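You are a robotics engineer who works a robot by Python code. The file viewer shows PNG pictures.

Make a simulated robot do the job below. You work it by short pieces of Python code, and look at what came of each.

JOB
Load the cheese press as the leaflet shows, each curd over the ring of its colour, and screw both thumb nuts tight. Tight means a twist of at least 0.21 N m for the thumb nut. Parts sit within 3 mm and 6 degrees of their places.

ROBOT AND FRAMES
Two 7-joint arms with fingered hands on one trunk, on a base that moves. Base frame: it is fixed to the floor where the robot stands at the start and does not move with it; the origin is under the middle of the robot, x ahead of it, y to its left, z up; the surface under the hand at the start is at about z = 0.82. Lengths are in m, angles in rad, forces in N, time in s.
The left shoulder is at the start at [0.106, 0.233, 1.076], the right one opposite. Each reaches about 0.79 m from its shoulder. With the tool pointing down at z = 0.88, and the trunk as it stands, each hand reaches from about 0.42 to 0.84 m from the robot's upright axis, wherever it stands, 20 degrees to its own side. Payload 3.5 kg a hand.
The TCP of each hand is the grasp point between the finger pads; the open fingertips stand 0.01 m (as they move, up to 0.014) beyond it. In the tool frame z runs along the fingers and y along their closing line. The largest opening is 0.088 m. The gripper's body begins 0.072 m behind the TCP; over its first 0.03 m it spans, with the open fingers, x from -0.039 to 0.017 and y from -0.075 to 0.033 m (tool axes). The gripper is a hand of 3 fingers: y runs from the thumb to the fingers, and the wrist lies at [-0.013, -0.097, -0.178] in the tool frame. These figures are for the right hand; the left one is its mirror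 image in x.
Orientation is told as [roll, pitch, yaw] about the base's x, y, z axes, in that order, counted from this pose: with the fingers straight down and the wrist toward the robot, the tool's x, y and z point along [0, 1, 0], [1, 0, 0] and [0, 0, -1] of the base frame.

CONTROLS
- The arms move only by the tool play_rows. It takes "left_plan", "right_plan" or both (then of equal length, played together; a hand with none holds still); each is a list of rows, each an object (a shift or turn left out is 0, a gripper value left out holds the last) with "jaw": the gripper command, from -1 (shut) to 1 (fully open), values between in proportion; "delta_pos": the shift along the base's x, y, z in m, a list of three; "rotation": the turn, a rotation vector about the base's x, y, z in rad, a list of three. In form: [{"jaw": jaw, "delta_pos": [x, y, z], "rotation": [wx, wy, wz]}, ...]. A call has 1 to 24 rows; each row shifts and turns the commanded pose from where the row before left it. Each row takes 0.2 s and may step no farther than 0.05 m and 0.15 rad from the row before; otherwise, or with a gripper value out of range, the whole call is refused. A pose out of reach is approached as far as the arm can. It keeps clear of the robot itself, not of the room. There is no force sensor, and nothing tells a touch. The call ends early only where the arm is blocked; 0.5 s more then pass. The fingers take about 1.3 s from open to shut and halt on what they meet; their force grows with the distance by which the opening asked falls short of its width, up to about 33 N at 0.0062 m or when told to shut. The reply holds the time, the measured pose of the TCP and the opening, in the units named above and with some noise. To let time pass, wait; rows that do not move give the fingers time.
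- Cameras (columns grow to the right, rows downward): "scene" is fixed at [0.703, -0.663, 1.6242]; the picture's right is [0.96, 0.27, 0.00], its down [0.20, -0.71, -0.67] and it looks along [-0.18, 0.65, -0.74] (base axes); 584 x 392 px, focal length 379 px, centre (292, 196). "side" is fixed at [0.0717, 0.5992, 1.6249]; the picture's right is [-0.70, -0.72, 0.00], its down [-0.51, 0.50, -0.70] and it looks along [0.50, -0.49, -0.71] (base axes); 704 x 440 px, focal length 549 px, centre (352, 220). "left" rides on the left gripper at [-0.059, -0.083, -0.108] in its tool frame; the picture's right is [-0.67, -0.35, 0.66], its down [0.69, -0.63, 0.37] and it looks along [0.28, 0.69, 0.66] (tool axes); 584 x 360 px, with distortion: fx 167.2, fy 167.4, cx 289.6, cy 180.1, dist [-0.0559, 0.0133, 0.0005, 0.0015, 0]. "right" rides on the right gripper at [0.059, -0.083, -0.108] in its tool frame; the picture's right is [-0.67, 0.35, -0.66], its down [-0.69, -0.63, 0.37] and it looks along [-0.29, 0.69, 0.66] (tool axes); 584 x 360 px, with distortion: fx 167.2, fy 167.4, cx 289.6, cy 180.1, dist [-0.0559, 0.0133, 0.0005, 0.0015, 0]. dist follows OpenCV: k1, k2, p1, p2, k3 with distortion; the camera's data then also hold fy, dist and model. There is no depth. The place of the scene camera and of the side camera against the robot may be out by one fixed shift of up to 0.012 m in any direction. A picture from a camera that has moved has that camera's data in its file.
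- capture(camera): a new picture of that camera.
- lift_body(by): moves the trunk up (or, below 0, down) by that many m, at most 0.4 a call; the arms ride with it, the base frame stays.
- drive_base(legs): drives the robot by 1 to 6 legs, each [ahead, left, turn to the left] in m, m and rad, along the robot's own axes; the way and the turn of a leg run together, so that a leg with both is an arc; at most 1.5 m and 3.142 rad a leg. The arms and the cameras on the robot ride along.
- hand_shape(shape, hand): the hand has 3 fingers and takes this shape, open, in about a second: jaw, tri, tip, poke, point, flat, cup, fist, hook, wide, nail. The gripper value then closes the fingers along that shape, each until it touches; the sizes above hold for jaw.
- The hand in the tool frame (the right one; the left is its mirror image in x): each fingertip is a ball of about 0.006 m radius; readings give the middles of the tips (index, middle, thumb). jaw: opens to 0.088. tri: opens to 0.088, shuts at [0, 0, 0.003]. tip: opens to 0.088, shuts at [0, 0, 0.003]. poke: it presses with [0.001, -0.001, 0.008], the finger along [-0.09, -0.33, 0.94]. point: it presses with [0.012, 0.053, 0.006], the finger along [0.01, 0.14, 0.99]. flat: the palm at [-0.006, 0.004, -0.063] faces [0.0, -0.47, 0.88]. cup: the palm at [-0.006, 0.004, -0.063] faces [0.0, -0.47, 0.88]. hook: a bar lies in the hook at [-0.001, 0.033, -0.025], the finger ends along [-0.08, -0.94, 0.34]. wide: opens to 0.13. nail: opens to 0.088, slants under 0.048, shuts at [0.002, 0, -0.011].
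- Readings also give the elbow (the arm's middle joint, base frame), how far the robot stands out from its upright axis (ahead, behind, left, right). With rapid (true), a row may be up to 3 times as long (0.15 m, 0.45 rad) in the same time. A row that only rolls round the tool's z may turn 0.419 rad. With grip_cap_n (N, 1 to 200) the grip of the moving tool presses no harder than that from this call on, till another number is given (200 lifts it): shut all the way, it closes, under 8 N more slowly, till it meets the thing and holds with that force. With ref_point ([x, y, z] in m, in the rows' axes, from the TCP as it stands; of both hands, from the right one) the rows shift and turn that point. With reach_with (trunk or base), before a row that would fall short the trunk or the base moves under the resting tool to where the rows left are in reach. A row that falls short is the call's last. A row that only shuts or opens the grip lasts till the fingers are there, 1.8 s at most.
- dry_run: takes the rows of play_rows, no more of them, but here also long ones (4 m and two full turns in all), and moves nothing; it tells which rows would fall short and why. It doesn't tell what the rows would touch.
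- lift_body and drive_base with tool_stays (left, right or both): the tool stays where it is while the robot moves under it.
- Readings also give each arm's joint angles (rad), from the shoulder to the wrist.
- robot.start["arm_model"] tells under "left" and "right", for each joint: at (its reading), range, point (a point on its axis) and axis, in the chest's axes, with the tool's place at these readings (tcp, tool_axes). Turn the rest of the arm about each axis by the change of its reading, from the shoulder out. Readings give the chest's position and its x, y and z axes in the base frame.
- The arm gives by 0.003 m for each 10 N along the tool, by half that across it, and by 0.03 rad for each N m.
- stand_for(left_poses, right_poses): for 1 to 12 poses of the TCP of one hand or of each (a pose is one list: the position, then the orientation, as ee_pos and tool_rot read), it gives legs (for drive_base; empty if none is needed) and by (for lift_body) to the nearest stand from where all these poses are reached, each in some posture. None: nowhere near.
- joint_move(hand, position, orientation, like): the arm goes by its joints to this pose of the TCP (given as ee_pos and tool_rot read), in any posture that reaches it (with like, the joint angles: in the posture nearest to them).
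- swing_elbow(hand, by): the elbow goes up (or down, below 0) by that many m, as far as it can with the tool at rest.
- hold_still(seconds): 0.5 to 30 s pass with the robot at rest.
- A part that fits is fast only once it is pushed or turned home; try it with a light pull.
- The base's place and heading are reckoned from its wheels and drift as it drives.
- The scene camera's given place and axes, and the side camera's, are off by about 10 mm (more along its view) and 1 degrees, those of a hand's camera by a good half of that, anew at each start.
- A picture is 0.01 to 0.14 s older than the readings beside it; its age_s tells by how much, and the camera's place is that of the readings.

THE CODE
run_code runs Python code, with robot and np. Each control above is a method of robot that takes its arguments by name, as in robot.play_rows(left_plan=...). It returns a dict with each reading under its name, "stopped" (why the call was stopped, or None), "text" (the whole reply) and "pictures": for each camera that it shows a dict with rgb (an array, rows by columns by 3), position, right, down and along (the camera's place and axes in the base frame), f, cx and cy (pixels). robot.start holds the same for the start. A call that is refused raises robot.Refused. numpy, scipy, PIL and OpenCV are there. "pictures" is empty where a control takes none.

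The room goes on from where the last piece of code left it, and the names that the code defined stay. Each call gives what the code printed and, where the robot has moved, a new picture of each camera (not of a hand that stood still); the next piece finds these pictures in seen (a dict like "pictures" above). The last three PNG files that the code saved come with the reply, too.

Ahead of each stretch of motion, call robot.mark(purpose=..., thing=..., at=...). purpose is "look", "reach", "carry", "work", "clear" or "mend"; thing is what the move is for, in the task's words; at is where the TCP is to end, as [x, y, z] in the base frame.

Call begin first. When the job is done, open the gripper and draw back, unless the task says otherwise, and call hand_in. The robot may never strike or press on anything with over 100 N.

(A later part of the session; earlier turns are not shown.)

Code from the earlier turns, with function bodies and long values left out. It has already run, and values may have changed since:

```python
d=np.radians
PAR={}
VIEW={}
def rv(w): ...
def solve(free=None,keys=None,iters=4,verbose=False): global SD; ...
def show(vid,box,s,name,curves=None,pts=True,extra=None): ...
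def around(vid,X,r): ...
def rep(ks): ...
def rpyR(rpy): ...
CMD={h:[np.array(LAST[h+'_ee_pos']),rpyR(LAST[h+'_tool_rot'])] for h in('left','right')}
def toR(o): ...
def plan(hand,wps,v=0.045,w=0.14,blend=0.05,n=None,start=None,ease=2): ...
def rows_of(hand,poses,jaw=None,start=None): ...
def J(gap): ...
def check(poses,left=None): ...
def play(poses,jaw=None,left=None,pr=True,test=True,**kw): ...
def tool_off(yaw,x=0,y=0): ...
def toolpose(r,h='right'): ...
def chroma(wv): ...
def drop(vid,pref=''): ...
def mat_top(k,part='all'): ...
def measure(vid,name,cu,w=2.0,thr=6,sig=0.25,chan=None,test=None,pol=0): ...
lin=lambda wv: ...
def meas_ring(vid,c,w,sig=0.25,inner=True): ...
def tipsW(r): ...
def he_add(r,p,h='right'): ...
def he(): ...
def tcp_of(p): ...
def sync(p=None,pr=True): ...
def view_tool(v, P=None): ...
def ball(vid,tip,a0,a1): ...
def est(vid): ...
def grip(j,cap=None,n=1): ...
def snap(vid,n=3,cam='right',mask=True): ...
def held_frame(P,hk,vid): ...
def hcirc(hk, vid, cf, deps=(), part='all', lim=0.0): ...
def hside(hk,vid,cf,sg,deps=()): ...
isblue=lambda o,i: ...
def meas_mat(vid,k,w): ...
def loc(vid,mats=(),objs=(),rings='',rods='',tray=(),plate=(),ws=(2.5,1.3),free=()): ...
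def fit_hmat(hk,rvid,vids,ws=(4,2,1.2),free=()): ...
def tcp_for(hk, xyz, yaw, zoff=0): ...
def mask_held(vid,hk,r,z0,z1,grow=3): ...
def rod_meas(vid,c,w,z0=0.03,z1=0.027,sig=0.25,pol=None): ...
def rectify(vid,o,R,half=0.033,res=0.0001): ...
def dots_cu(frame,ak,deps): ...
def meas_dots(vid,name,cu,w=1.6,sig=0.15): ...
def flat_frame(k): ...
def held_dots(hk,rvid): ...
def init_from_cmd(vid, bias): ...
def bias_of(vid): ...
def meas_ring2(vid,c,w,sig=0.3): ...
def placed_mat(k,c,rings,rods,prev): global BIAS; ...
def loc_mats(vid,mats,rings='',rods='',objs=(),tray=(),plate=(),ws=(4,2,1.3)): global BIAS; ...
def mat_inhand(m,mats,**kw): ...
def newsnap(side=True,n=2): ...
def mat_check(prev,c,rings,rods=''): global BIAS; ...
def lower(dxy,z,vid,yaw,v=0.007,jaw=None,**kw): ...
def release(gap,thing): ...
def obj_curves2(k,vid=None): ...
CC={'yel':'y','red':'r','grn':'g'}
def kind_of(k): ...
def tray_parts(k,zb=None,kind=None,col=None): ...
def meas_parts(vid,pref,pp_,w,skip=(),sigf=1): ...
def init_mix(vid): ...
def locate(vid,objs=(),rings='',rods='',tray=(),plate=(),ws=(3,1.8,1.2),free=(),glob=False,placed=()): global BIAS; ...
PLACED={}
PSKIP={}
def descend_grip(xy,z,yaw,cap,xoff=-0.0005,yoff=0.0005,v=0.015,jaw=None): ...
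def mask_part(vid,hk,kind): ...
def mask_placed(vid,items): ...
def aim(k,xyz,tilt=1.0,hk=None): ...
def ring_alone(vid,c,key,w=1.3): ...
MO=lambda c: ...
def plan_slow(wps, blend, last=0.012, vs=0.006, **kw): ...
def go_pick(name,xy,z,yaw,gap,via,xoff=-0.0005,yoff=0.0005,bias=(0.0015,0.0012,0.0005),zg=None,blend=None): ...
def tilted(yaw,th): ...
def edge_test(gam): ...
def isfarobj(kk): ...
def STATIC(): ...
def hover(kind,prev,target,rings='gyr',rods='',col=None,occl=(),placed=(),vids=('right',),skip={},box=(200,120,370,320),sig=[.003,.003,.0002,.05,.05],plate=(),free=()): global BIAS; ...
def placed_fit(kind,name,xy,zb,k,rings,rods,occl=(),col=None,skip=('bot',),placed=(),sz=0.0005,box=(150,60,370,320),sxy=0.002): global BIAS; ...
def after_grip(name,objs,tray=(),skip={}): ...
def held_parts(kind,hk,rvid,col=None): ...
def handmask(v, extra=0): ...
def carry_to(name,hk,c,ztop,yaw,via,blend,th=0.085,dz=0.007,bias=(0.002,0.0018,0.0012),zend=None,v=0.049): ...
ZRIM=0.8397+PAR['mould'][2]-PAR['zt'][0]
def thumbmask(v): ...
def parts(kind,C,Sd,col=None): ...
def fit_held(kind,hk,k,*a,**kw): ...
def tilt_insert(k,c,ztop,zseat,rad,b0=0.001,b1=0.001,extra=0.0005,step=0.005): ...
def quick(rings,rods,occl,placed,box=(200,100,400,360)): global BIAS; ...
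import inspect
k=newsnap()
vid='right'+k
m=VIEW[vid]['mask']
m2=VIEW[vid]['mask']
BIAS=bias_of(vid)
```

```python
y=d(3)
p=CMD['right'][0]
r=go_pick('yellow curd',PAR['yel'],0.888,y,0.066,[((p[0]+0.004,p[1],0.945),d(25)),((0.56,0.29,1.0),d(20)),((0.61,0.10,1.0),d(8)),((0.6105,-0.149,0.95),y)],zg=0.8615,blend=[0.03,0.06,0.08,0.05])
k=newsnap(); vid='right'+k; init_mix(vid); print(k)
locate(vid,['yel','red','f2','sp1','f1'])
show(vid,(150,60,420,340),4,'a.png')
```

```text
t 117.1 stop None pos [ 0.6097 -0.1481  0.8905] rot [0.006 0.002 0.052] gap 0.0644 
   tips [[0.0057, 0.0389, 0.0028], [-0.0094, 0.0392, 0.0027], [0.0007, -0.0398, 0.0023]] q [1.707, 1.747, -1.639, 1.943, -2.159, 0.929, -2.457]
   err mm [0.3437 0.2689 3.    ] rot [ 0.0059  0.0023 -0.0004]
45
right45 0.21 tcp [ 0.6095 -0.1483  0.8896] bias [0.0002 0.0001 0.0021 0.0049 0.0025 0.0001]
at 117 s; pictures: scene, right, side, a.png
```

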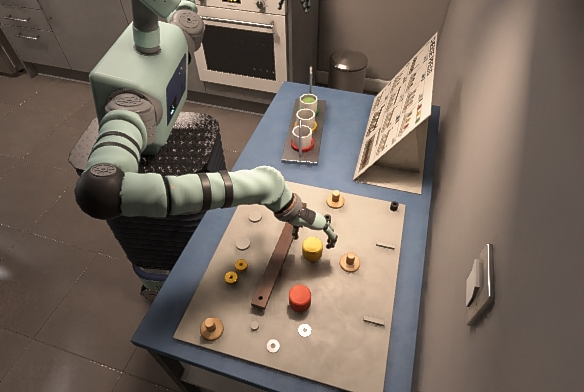

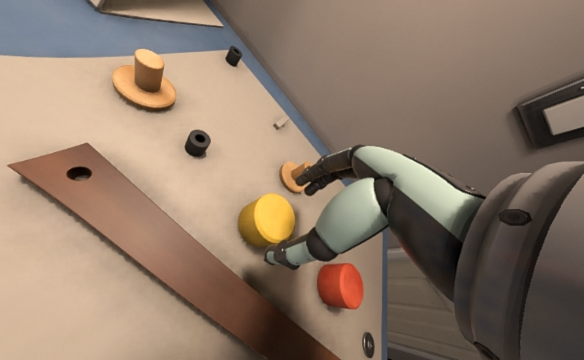

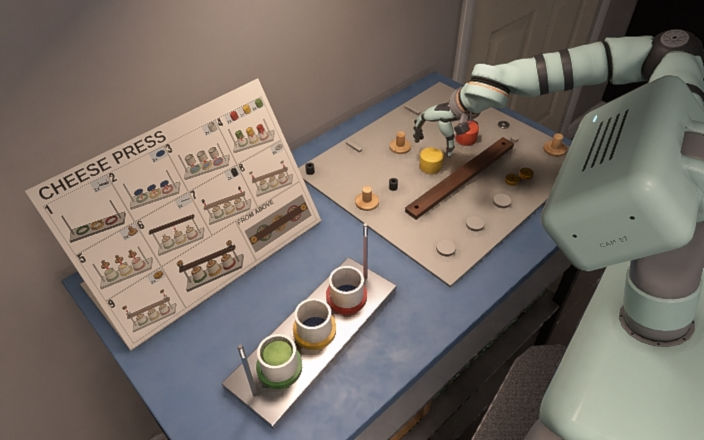

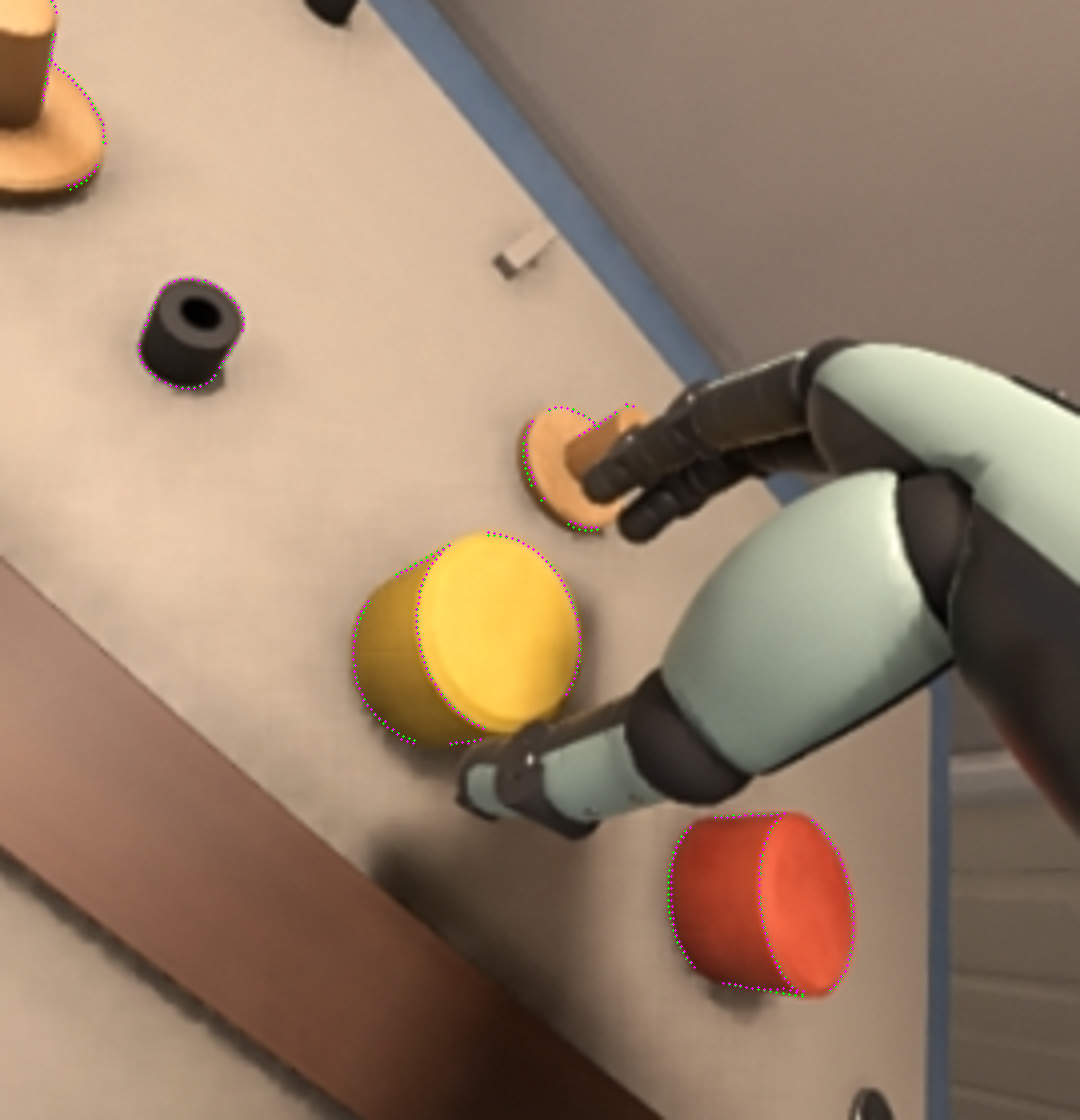

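```python
locate(vid,['yel','red','f2','sp1','f1'],free=['yel'],ws=(1.8,1.2)); print(PAR['yel'])
r=descend_grip(PAR['yel'],0.8612,y,8,xoff=-0.0003,yoff=0.0005,jaw=J(0.061))
hk=after_grip('yel',['red','f2','sp1','f1'])
print(hk)
```

```text
right45 0.198 tcp [ 0.6095 -0.1483  0.8895] bias [0.0002 0.0001 0.002  0.0049 0.0025 0.    ]
[ 0.6113 -0.1476]
t 118.1 stop None pos [ 0.6118 -0.146   0.8595] rot [0.006 0.002 0.052] gap 0.0624 
   tips [[0.0058, 0.0353, 0.0039], [-0.0096, 0.0366, 0.003], [0.0003, -0.0378, 0.0029]] q [1.641, 1.71, -1.653, 1.932, -2.227, 0.862, -2.365]
   err mm [1.1438 1.4735 0.3452] rot [ 0.0059  0.0023 -0.0004]
t 119.6 stop None pos [ 0.6118 -0.1461  0.8595] rot [0.006 0.002 0.052] gap 0.0432 
   tips [[0.0052, 0.0267, 0.0031], [-0.0104, 0.0265, 0.0034], [-0.0001, -0.0288, 0.0032]] q [1.641, 1.71, -1.653, 1.932, -2.227, 0.862, -2.365]
right46 0.246 tcp [ 0.6106 -0.1472  0.8595] bias [-0.0001  0.0003  0.0003  0.0058  0.003   0.0005]
before [-0.0007  0.0008  0.0329 -0.0027 -0.0059]
h46 0.184 [-0.0009  0.0006  0.0329 -0.0033 -0.0096] +- [0.0002 0.0002 0.0003 0.0037 0.0036] eb [-0.] 
  bottom [ 0.6111 -0.1479  0.8266] axis [-0.0008  0.0036  1.    ]
h46
at 120 s; pictures: scene, right, side, c.png
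```

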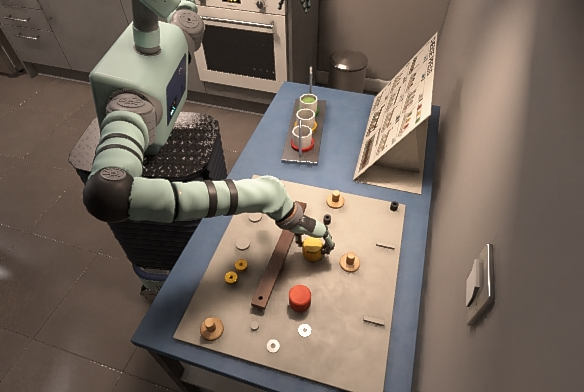

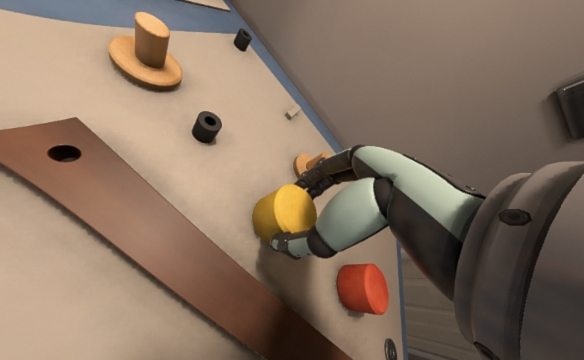

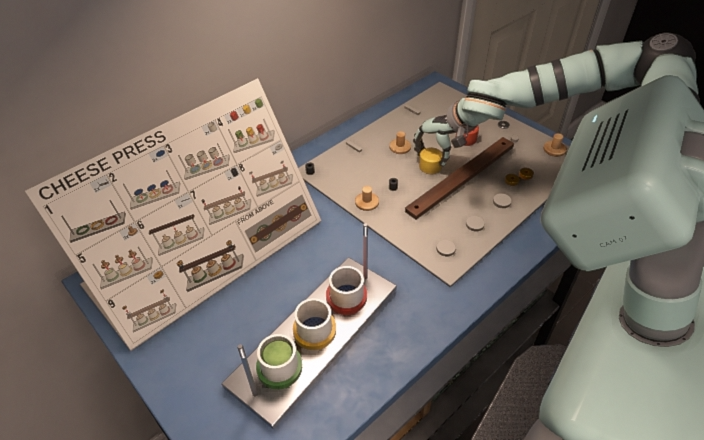

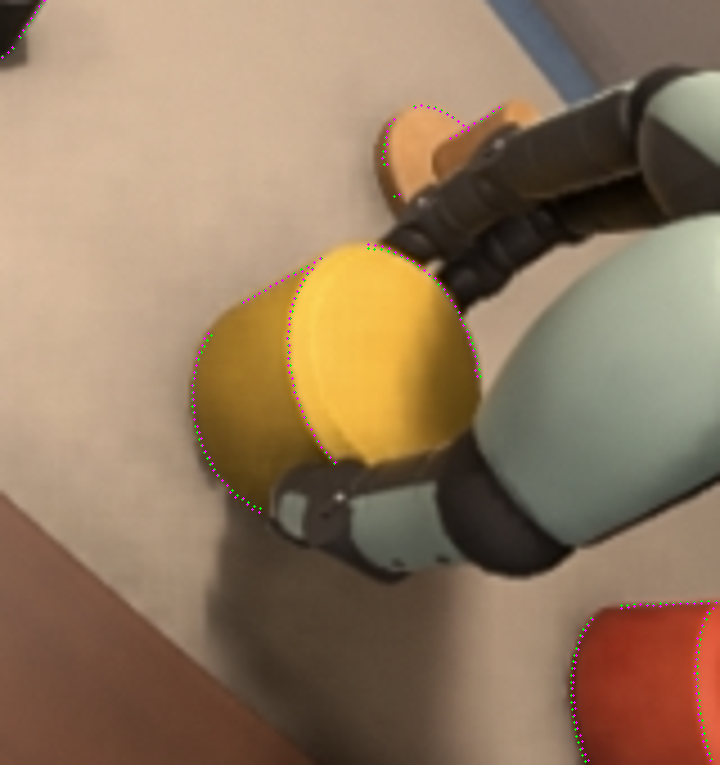

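```python
y=d(22); p=CMD['right'][0]
r=carry_to('yellow curd',hk,PAR['My'][:2],ZRIM,y,lambda T,Rt:[((p[0],p[1],0.93),d(3)),((0.60,0.12,0.99),d(14)),((0.565,0.25,0.99),tilted(d(20),0.04)),(T+[0.003,0,0.035],Rt)],[0.04,0.08,0.05,0.03],zend=0.899)
k,off=hover('curd',hk,'My','gyr','AB',col=CC['yel'],occl=[MO('g'),MO('y'),MO('r')],placed=['Mg2','My','Mr'],free=['My'])
print(k,PAR['My'])
```

```text
18 t 124.3 stop None pos [0.4751 0.3117 0.9284] rot [0.004 0.081 0.376] gap 0.0419 
   tips [[0.0052, 0.0267, 0.0031], [-0.0102, 0.0262, 0.0031], [0.0, -0.0293, 0.0021]] q [2.105, 0.564, -1.553, 1.765, -2.286, 1.487, -2.014]
   err mm [-0.5365  0.6101  1.779 ] rot [ 0.0052 -0.0022 -0.0083]
right47 0.109 tcp [0.4758 0.3128 0.928 ] +- [0.0001 0.0002 0.0001] bias [ 0.0002  0.0017  0.0014  0.0061 -0.0015 -0.0067]
h47 0.125 [-0.0003  0.0005  0.0328  0.0011  0.0221] +- [0.0002 0.0002 0.0002 0.0059 0.0056] eb [0.0002] 
  bottom [0.4739 0.3118 0.8952] axis [0.0865 0.0051 0.9962]
  off mm [-2.953   0.2751] [('htop', 0.12), ('hbot', 0.07), ('hs-1', 0.09), ('hcham', 0.07)]
47 [0.4769 0.3116 0.84  ]
at 124 s; pictures: scene, right, side, a.png, b.png
```

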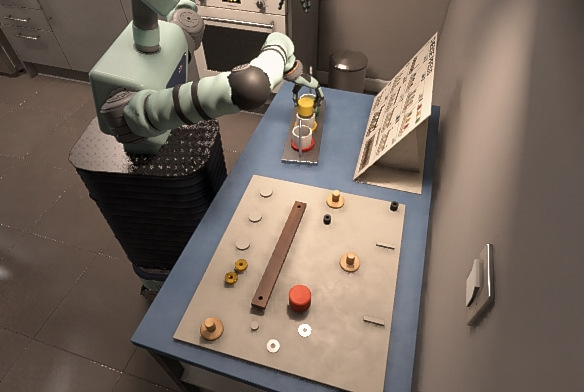

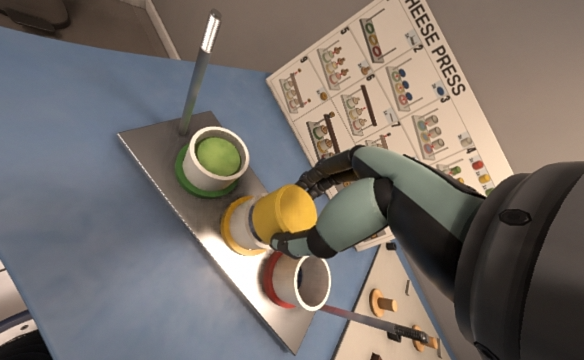

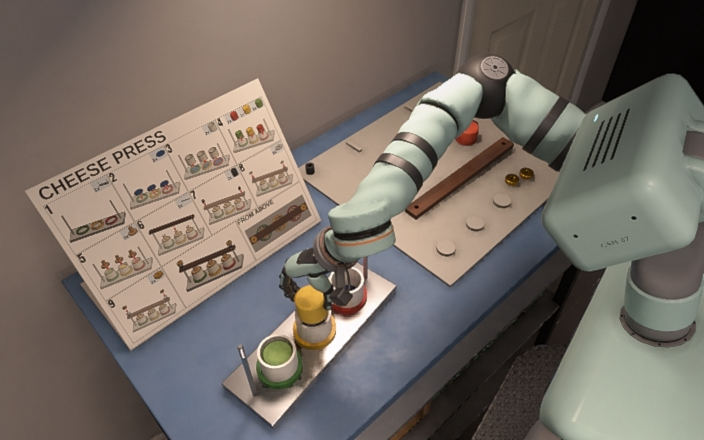

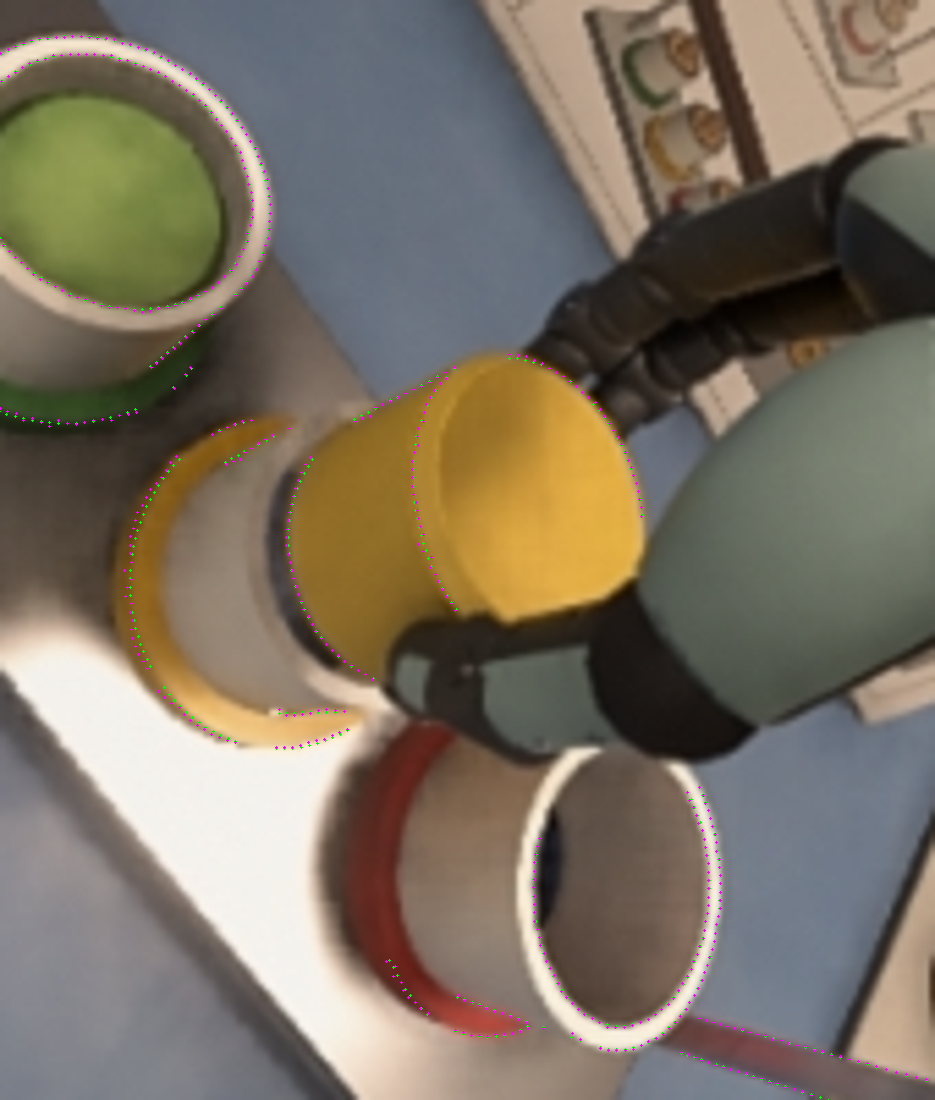

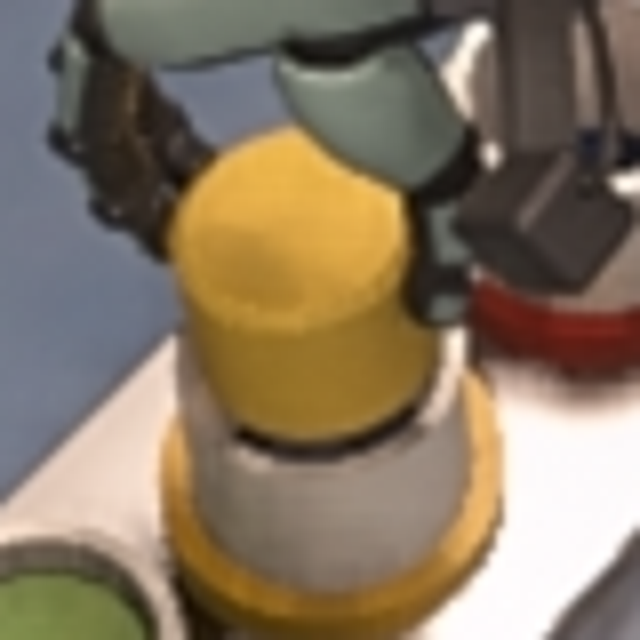

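```python
r=play(tilt_insert(k,PAR['My'][:2],ZRIM,0.867,0.0235,extra=0),test=False)
hk='h'+k
k,off=hover('curd',hk,'My','gyr','AB',col=CC['yel'],occl=[MO('g'),MO('y'),MO('r')],placed=['Mg2','Mr'],skip={'right':('bot',)},sig=[.003,.003,.003,.05,.05])
```

```text
t 126.7 stop None pos [0.4763 0.3119 0.9006] rot [-0.023  0.005  0.376] gap 0.0421 
   tips [[0.0052, 0.0267, 0.0031], [-0.0102, 0.0262, 0.0031], [0.0, -0.0293, 0.0021]] q [2.086, 0.532, -1.621, 1.815, -2.429, 1.477, -1.894]
   err mm [0.5477 1.2527 2.1589] rot [ 0.0035  0.0037 -0.0068]
right48 0.115 tcp [0.4771 0.3117 0.9004] +- [0.0001 0.0002 0.0001] bias [ 0.0013  0.001   0.002   0.0038  0.003  -0.0069]
h48 0.11 [-0.0003  0.0011  0.0329 -0.0136  0.0182] +- [0.0008 0.0016 0.0013 0.014  0.0103] eb [-0.] 
  bottom [0.4784 0.311  0.8675] axis [-0.0105  0.001   0.9999]
  off mm [ 1.496  -0.5592] [('htop', 0.02), ('hs-1', 0.11), ('hcham', 0.03)]
at 127 s; pictures: scene, right, side, a.png, b.png
```

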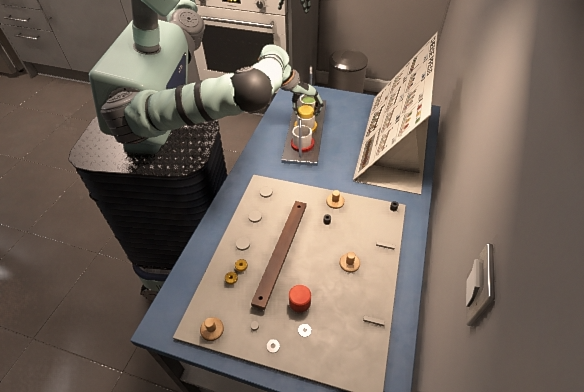

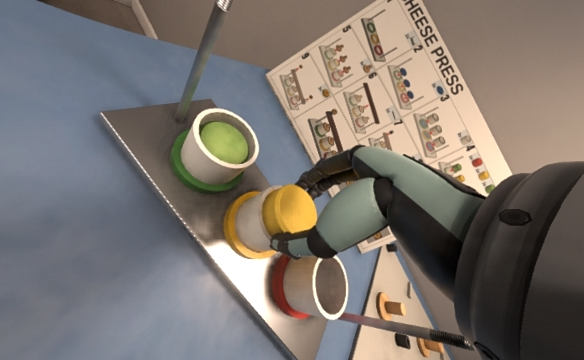

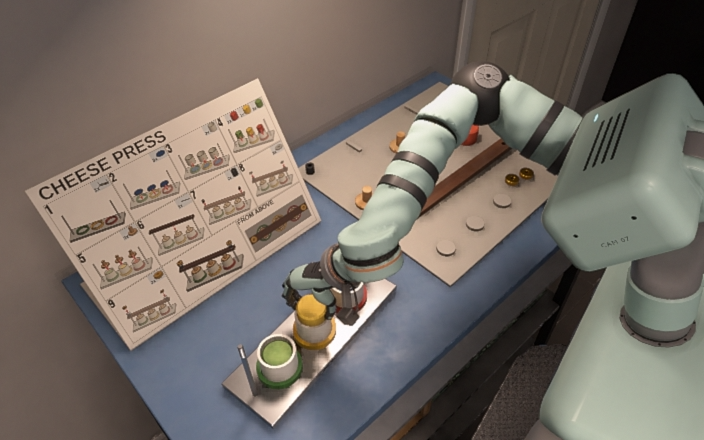

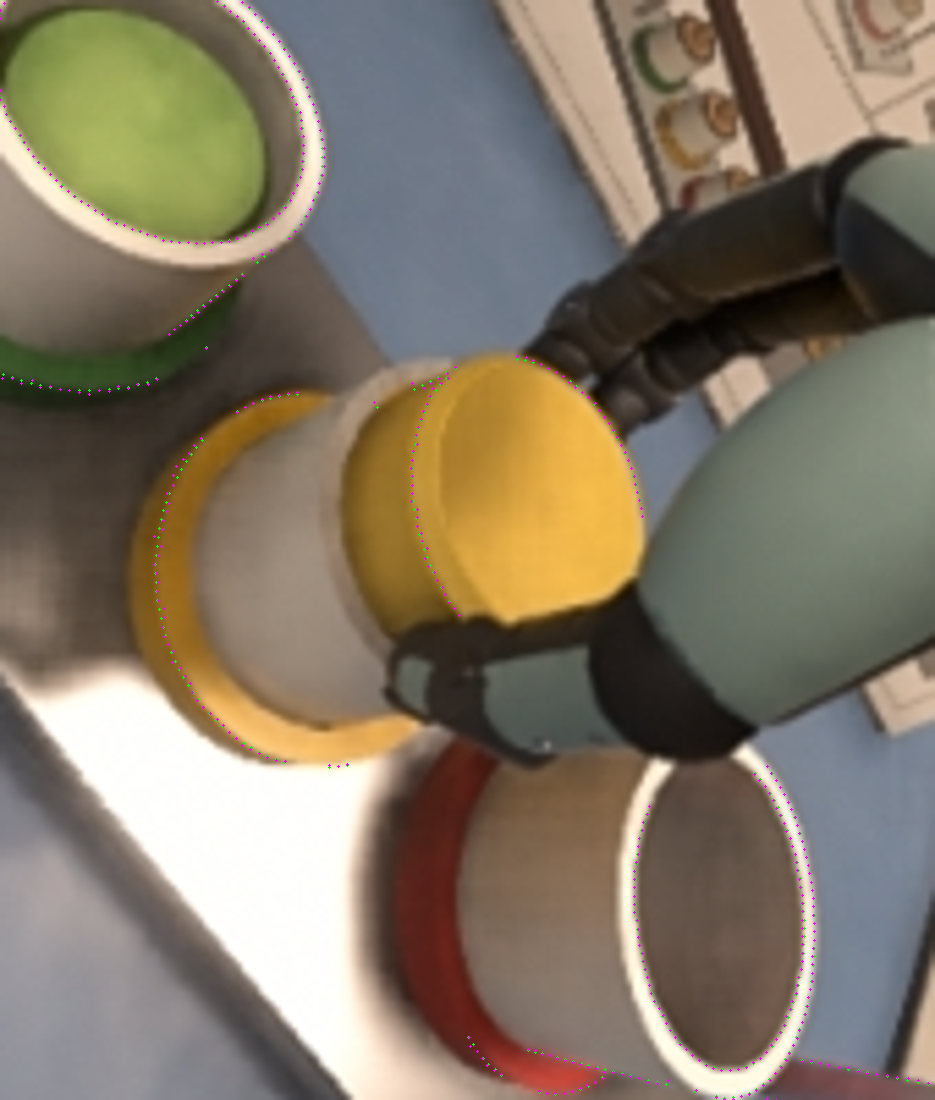

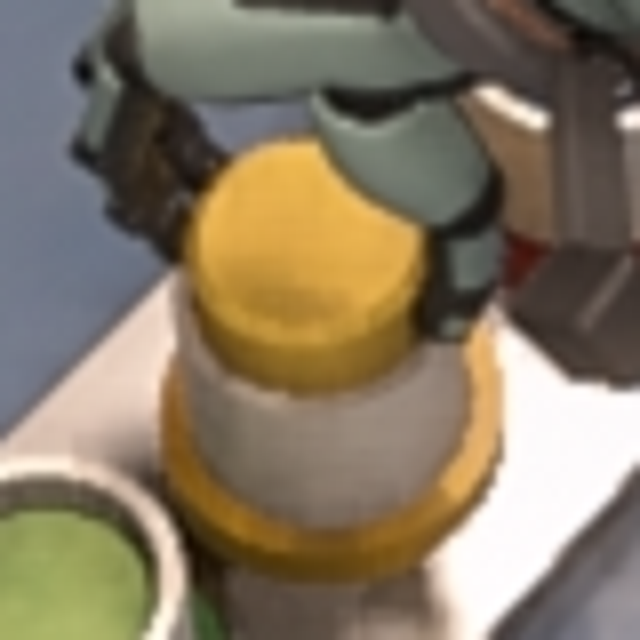

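```python
r=release(0.062,'yellow curd')
k=newsnap(); print(k)
placed_fit('mould','My2',PAR['My'][:2],PAR['My'][2],k,'gyr','AB',[MO('g'),MO('y'),MO('r')],placed=['Mg2','Mr'],sz=0.0003,box=(170,90,380,330))
show('side'+k,around('side'+k,[*PAR['My'][:2],0.89],55),7,'a.png')
```

```text
t 127.9 stop None pos [0.4763 0.312  0.901 ] rot [-0.021  0.005  0.377] gap 0.0611 
   tips [[0.0047, 0.0367, 0.0028], [-0.0101, 0.0367, 0.0029], [-0.0001, -0.0369, 0.0029]] q [2.087, 0.532, -1.621, 1.815, -2.429, 1.477, -1.895]
49
My2 0.098 [0.4761 0.3107 0.8398] [0.0002 0.0001 0.0002] off mm [-0.7734 -0.8077] bias [ 0.0013  0.001   0.0019  0.0047  0.0032 -0.0069]
at 128 s; pictures: scene, right, side, b.png, a.png
```

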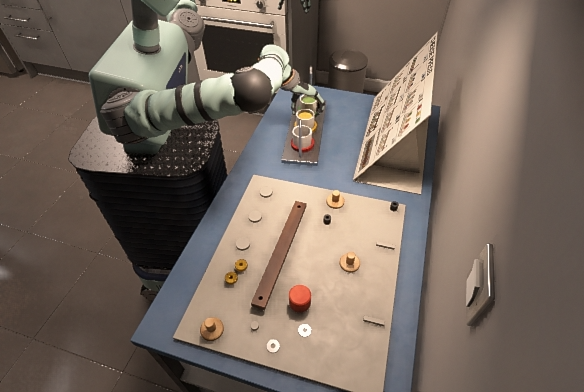

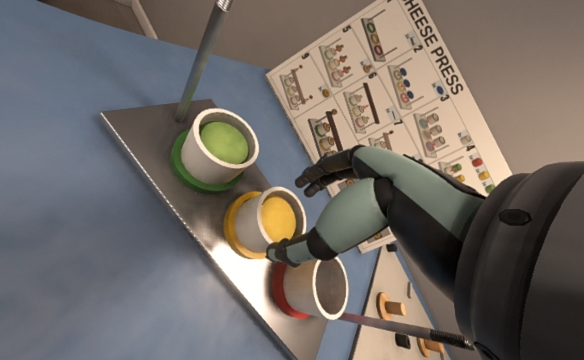

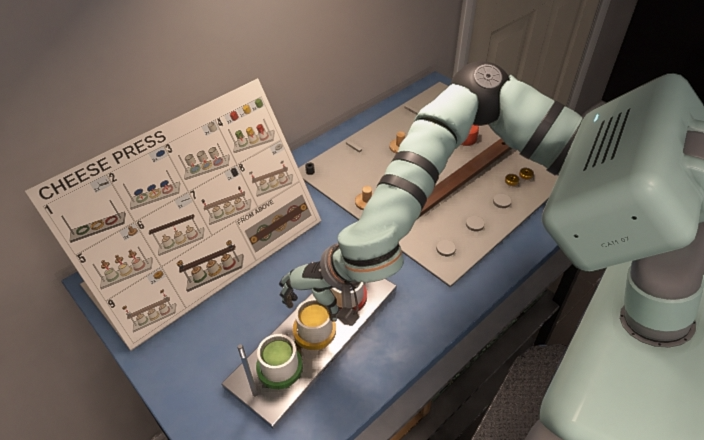

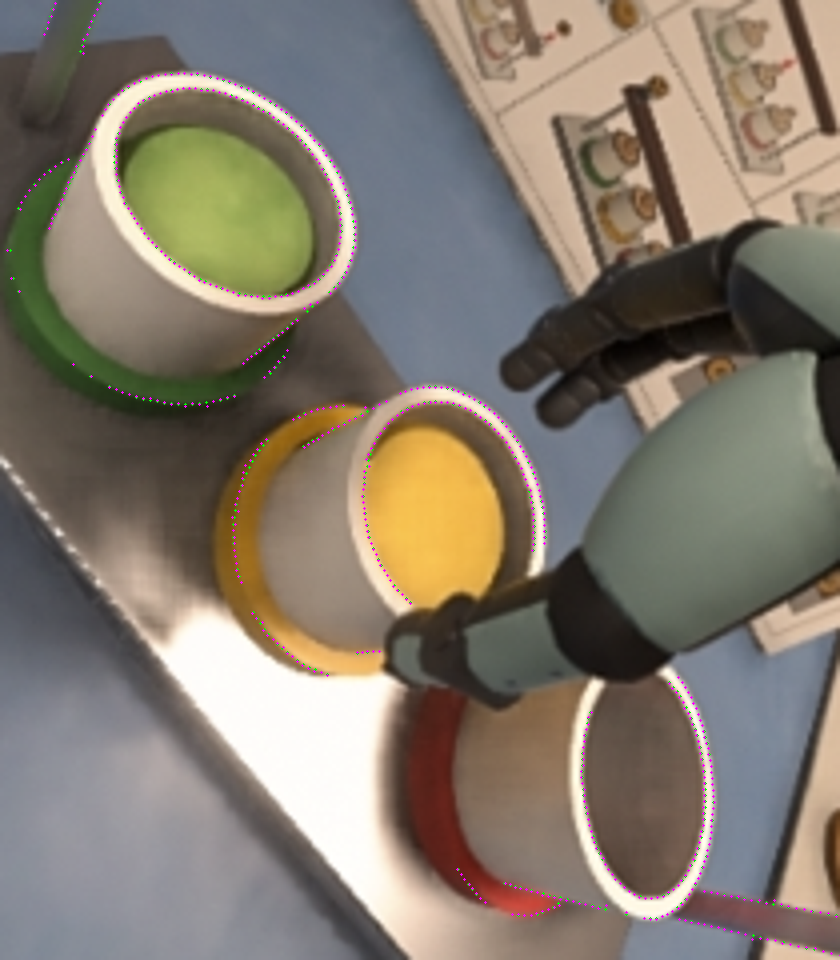

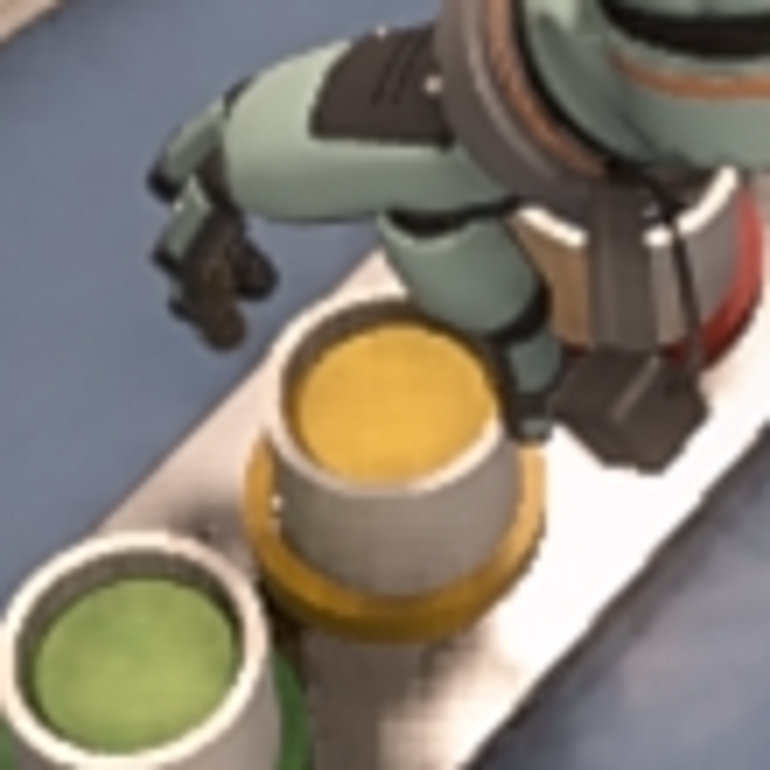

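```python
y=d(-8)
p=CMD['right'][0]
r=go_pick('red curd',PAR['red'],0.888,y,0.066,[((p[0]+0.004,p[1],0.95),d(22)),((0.565,0.25,1.0),d(18)),((0.605,0.10,1.0),d(8)),((0.614,-0.281,0.95),y)],zg=0.8615,blend=[0.03,0.05,0.08,0.05])
k=newsnap(); vid='right'+k; init_mix(vid); print(k)
locate(vid,['red','f2','sp1','f1'])
show(vid,(100,20,420,360),3.3,'a.png')
```

```text
t 132.8 stop None pos [ 0.615  -0.2788  0.8893] rot [ 0.006  0.006 -0.14 ] gap 0.0653 
   tips [[0.0044, 0.0393, 0.0034], [-0.0097, 0.0391, 0.0032], [-0.0004, -0.0403, 0.0034]] q [1.677, 1.866, -1.726, 1.71, -1.934, 0.805, -2.653]
   err mm [1.4136 1.7379 1.8   ] rot [ 0.0068  0.0051 -0.0004]
50
right50 0.148 tcp [ 0.6152 -0.2791  0.8889] bias [0.0016 0.0014 0.0014 0.0051 0.0047 0.0018]
at 133 s; pictures: scene, right, side, a.png
```

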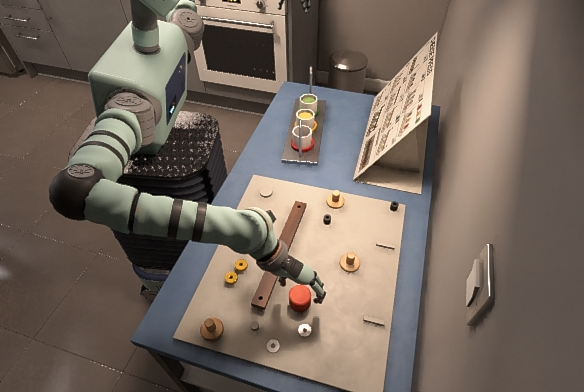

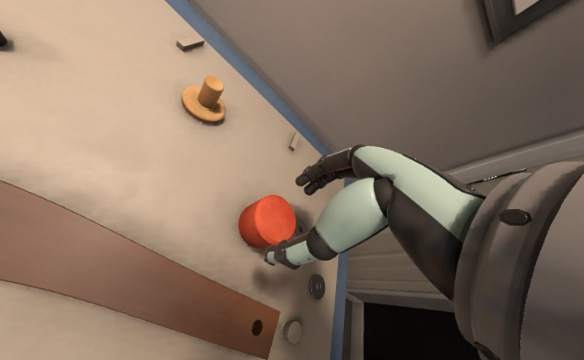

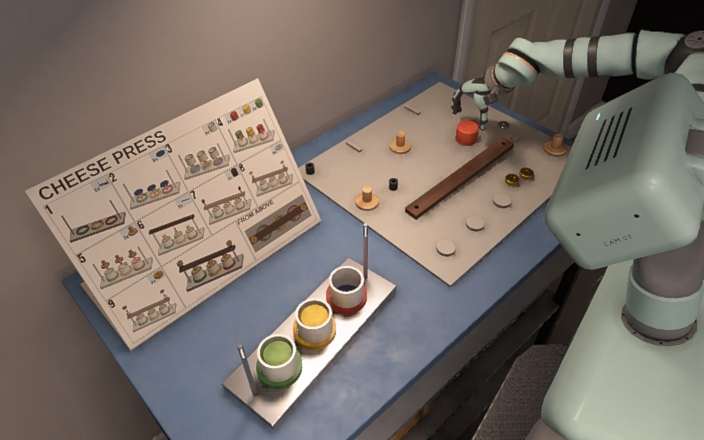

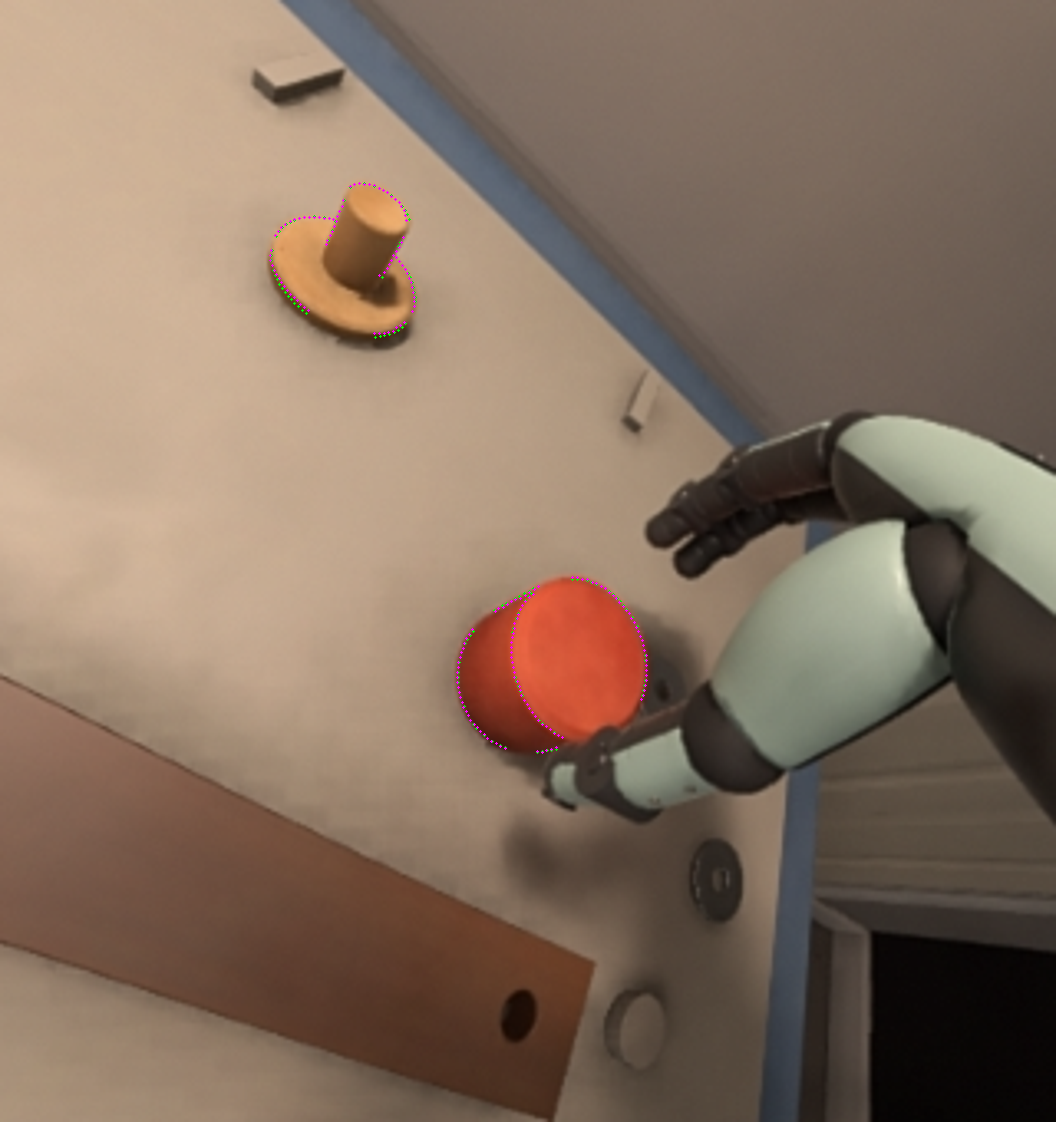

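```python
r=descend_grip(PAR['red'],0.8618,y,8,xoff=-0.0003,yoff=0.0005,jaw=J(0.061))
hk=after_grip('red',['f2'])
print(hk)
```

```text
t 133.8 stop None pos [ 0.6166 -0.2787  0.8626] rot [ 0.006  0.006 -0.14 ] gap 0.0639 
   tips [[0.0049, 0.0361, 0.0039], [-0.0092, 0.0362, 0.0031], [0.0003, -0.0372, 0.0032]] q [1.62, 1.836, -1.747, 1.703, -1.965, 0.719, -2.567]
   err mm [3.1741 2.2799 2.1863] rot [ 0.0068  0.0051 -0.0004]
t 135.3 stop None pos [ 0.6166 -0.2789  0.8627] rot [ 0.006  0.006 -0.14 ] gap 0.0428 
   tips [[0.0049, 0.0252, 0.0031], [-0.0094, 0.0236, 0.0031], [-0.0004, -0.0317, 0.0025]] q [1.62, 1.836, -1.747, 1.703, -1.965, 0.719, -2.567]
right51 0.173 tcp [ 0.6149 -0.2797  0.8618] bias [0.0015 0.0013 0.0014 0.0041 0.0041 0.0029]
before [-0.0003  0.0008  0.0351 -0.0046 -0.0035]
h51 0.127 [-0.0008 -0.0024  0.035  -0.0034 -0.004 ] +- [0.0002 0.0002 0.0003 0.0037 0.0035] eb [0.0001] 
  bottom [ 0.6124 -0.28    0.8268] axis [0.0013 0.0003 1.    ]
h51
at 135 s; pictures: scene, right, side, c.png
```

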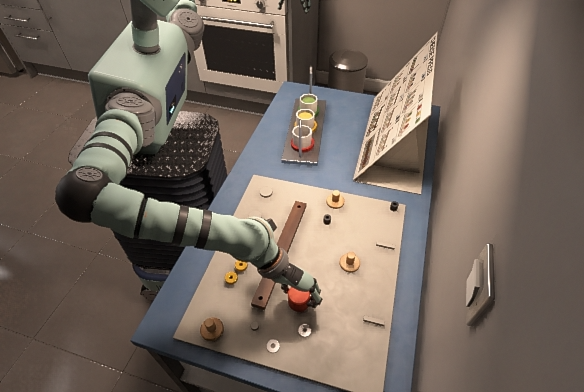

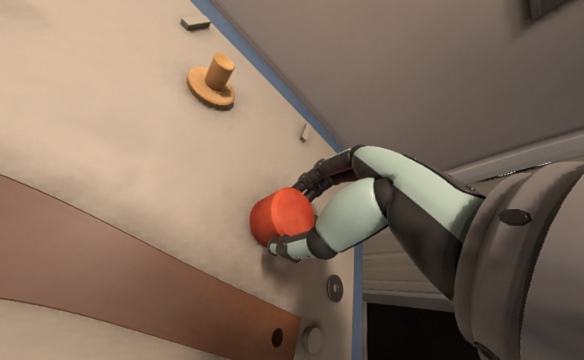

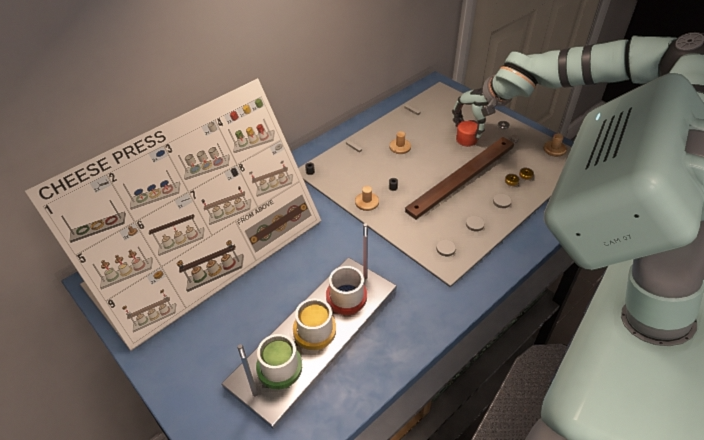

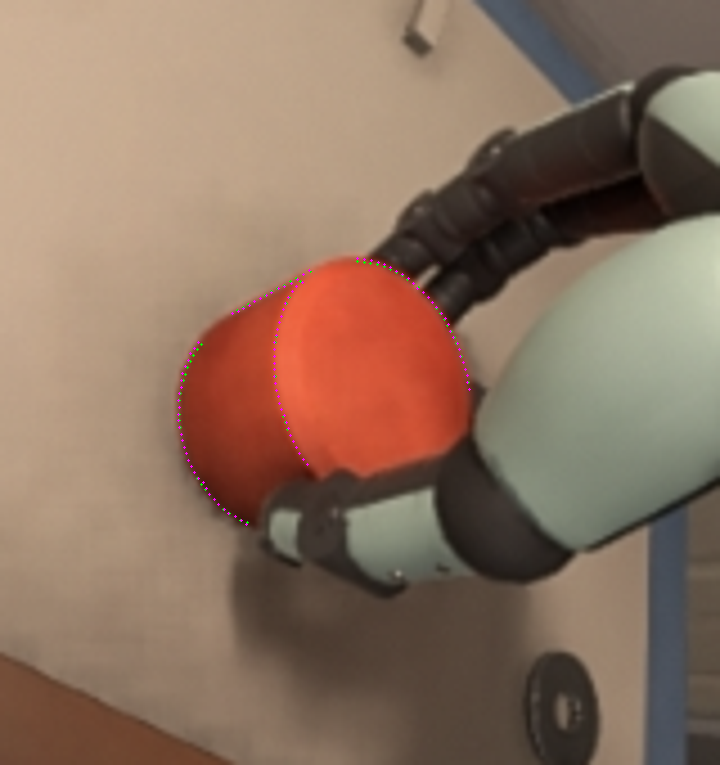

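```python
y=d(-3); p=CMD['right'][0]
r=carry_to('red curd',hk,PAR['Mr'][:2],ZRIM,y,lambda T,Rt:[((p[0],p[1],0.94),d(-8)),((0.62,0.03,1.0),d(-5)),((0.585,0.225,1.0),tilted(y,0.03)),(np.r_[T[:2]+[0.003,0.001],0.995],Rt)],[0.04,0.08,0.05,0.03],zend=0.9)
k,off=hover('curd',hk,'Mr','gyr','AB',col=CC['red'],occl=[MO('g'),MO('y'),MO('r')],placed=['Mg2','My2','Mr'],free=['Mr'])
print(k,PAR['Mr'])
```

```text
20 t 140.2 stop None pos [0.4912 0.2279 0.9285] rot [ 0.005  0.085 -0.057] gap 0.0404 
   tips [[0.0048, 0.0233, 0.0039], [-0.0101, 0.0229, 0.003], [-0.0004, -0.0317, 0.0025]] q [2.147, 0.737, -1.613, 1.937, -2.327, 1.717, -1.733]
   err mm [1.6072 1.9897 0.0249] rot [ 0.005  -0.0003 -0.0051]
right52 0.123 tcp [0.491  0.2279 0.9294] +- [0.0002 0.0002 0.0001] bias [ 0.0014  0.002   0.0009  0.0047 -0.002  -0.0051]
h52 0.162 [-0.0008 -0.0031  0.0349  0.0303  0.0042] +- [0.0002 0.0002 0.0002 0.0056 0.0056] eb [0.0002] 
  bottom [0.485  0.2276 0.8949] axis [ 0.1126 -0.0154  0.9935]
  off mm [-2.2     0.4707] [('htop', 0.11), ('hbot', 0.18), ('hs-1', 0.11), ('hcham', 0.01)]
52 [0.4872 0.2271 0.8401]
at 140 s; pictures: scene, right, side, a.png, b.png
```

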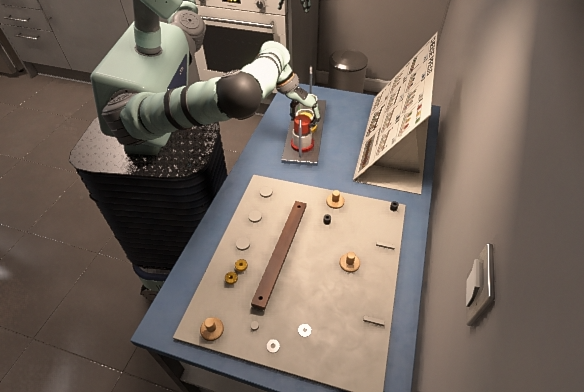

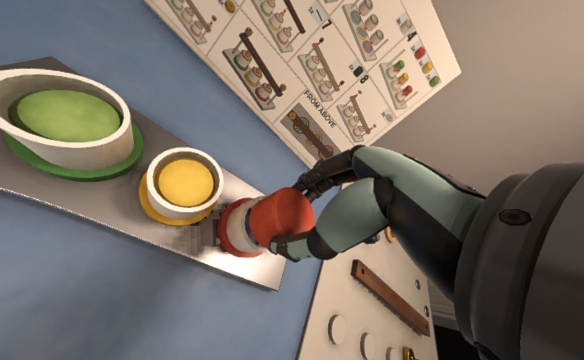

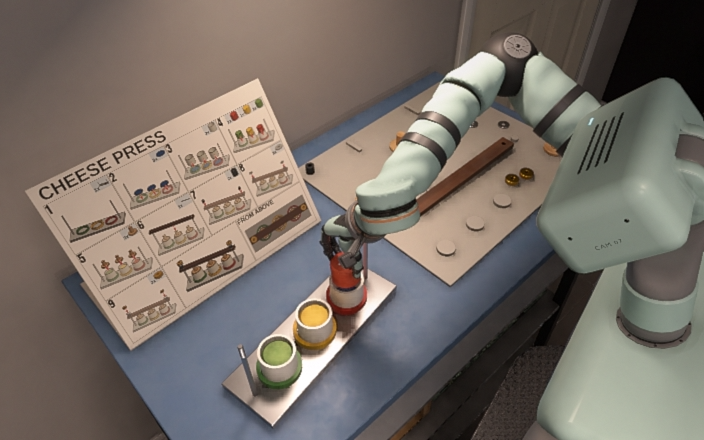

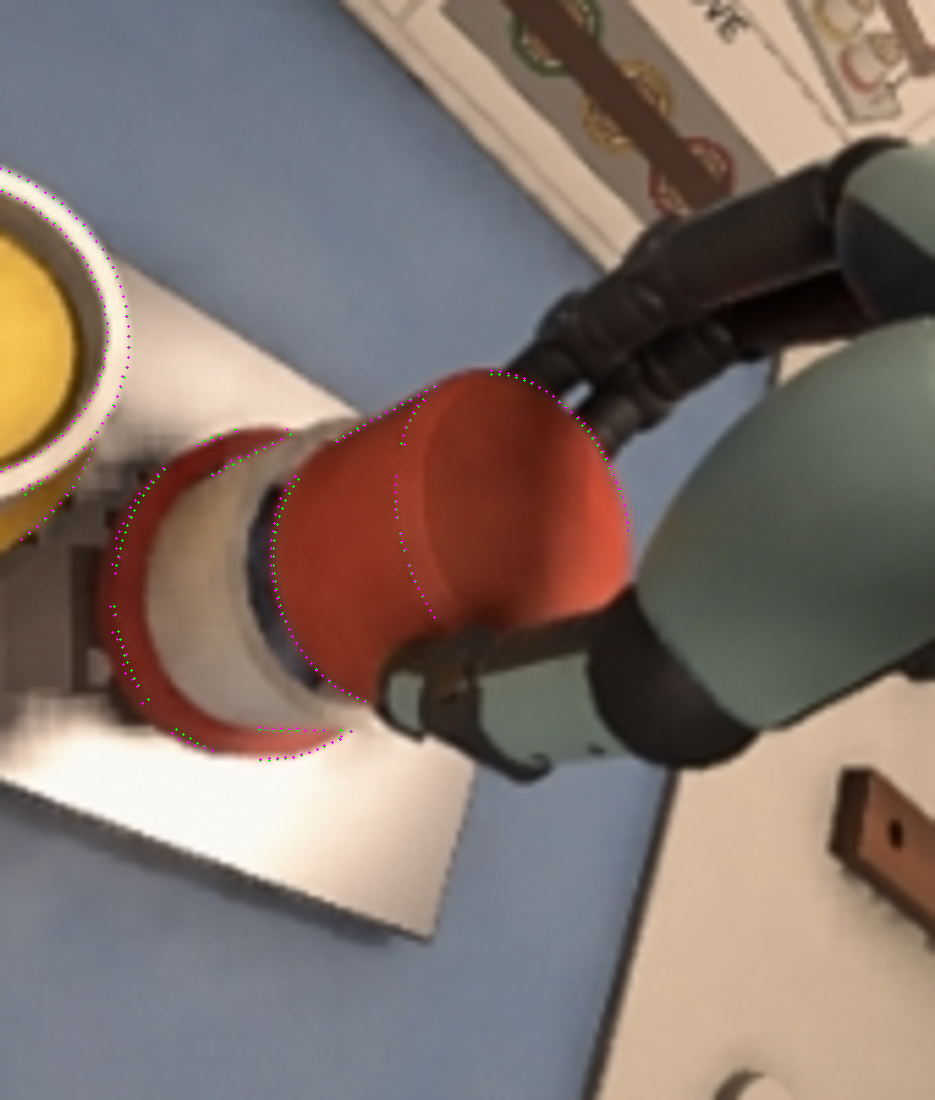

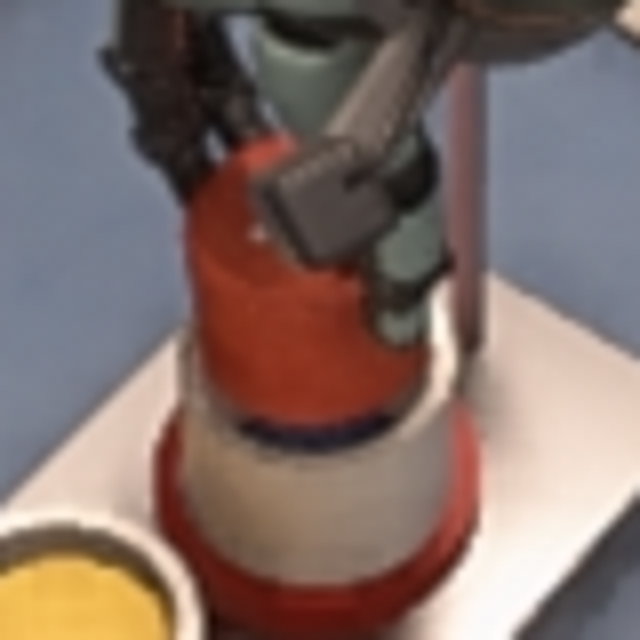

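```python
r=play(tilt_insert(k,PAR['Mr'][:2],ZRIM,0.8655,0.0235,extra=0),test=False)
hk='h'+k
k,off=hover('curd',hk,'Mr','gyr','',col=CC['red'],occl=[MO('g'),MO('y'),MO('r')],placed=['Mg2','My2'],skip={'right':('bot',)},sig=[.003,.003,.003,.05,.05])
```

```text
t 142.8 stop None pos [0.4873 0.2281 0.9022] rot [-0.006 -0.028 -0.058] gap 0.041 
   tips [[0.0051, 0.0237, 0.0026], [-0.0093, 0.0223, 0.0029], [-0.0004, -0.0317, 0.0025]] q [2.147, 0.674, -1.696, 1.998, -2.478, 1.738, -1.595]
   err mm [-0.5741  2.123   2.6489] rot [ 0.0035  0.0001 -0.0053]
right53 0.151 tcp [0.488  0.2279 0.9015] +- [0.0002 0.0001 0.0001] bias [ 0.0001  0.0019  0.0019  0.0018  0.0013 -0.004 ]
h53 0.185 [-0.     -0.003   0.0344  0.0179  0.0228] +- [0.0008 0.0016 0.0014 0.0141 0.0094] eb [0.] 
  bottom [0.4859 0.2277 0.8669] axis [-0.0098 -0.0145  0.9998]
  off mm [-1.2508  0.5994] [('htop', -0.0), ('hs-1', 0.02), ('hcham', 0.01)]
at 143 s; pictures: scene, right, side, a.png, b.png
```

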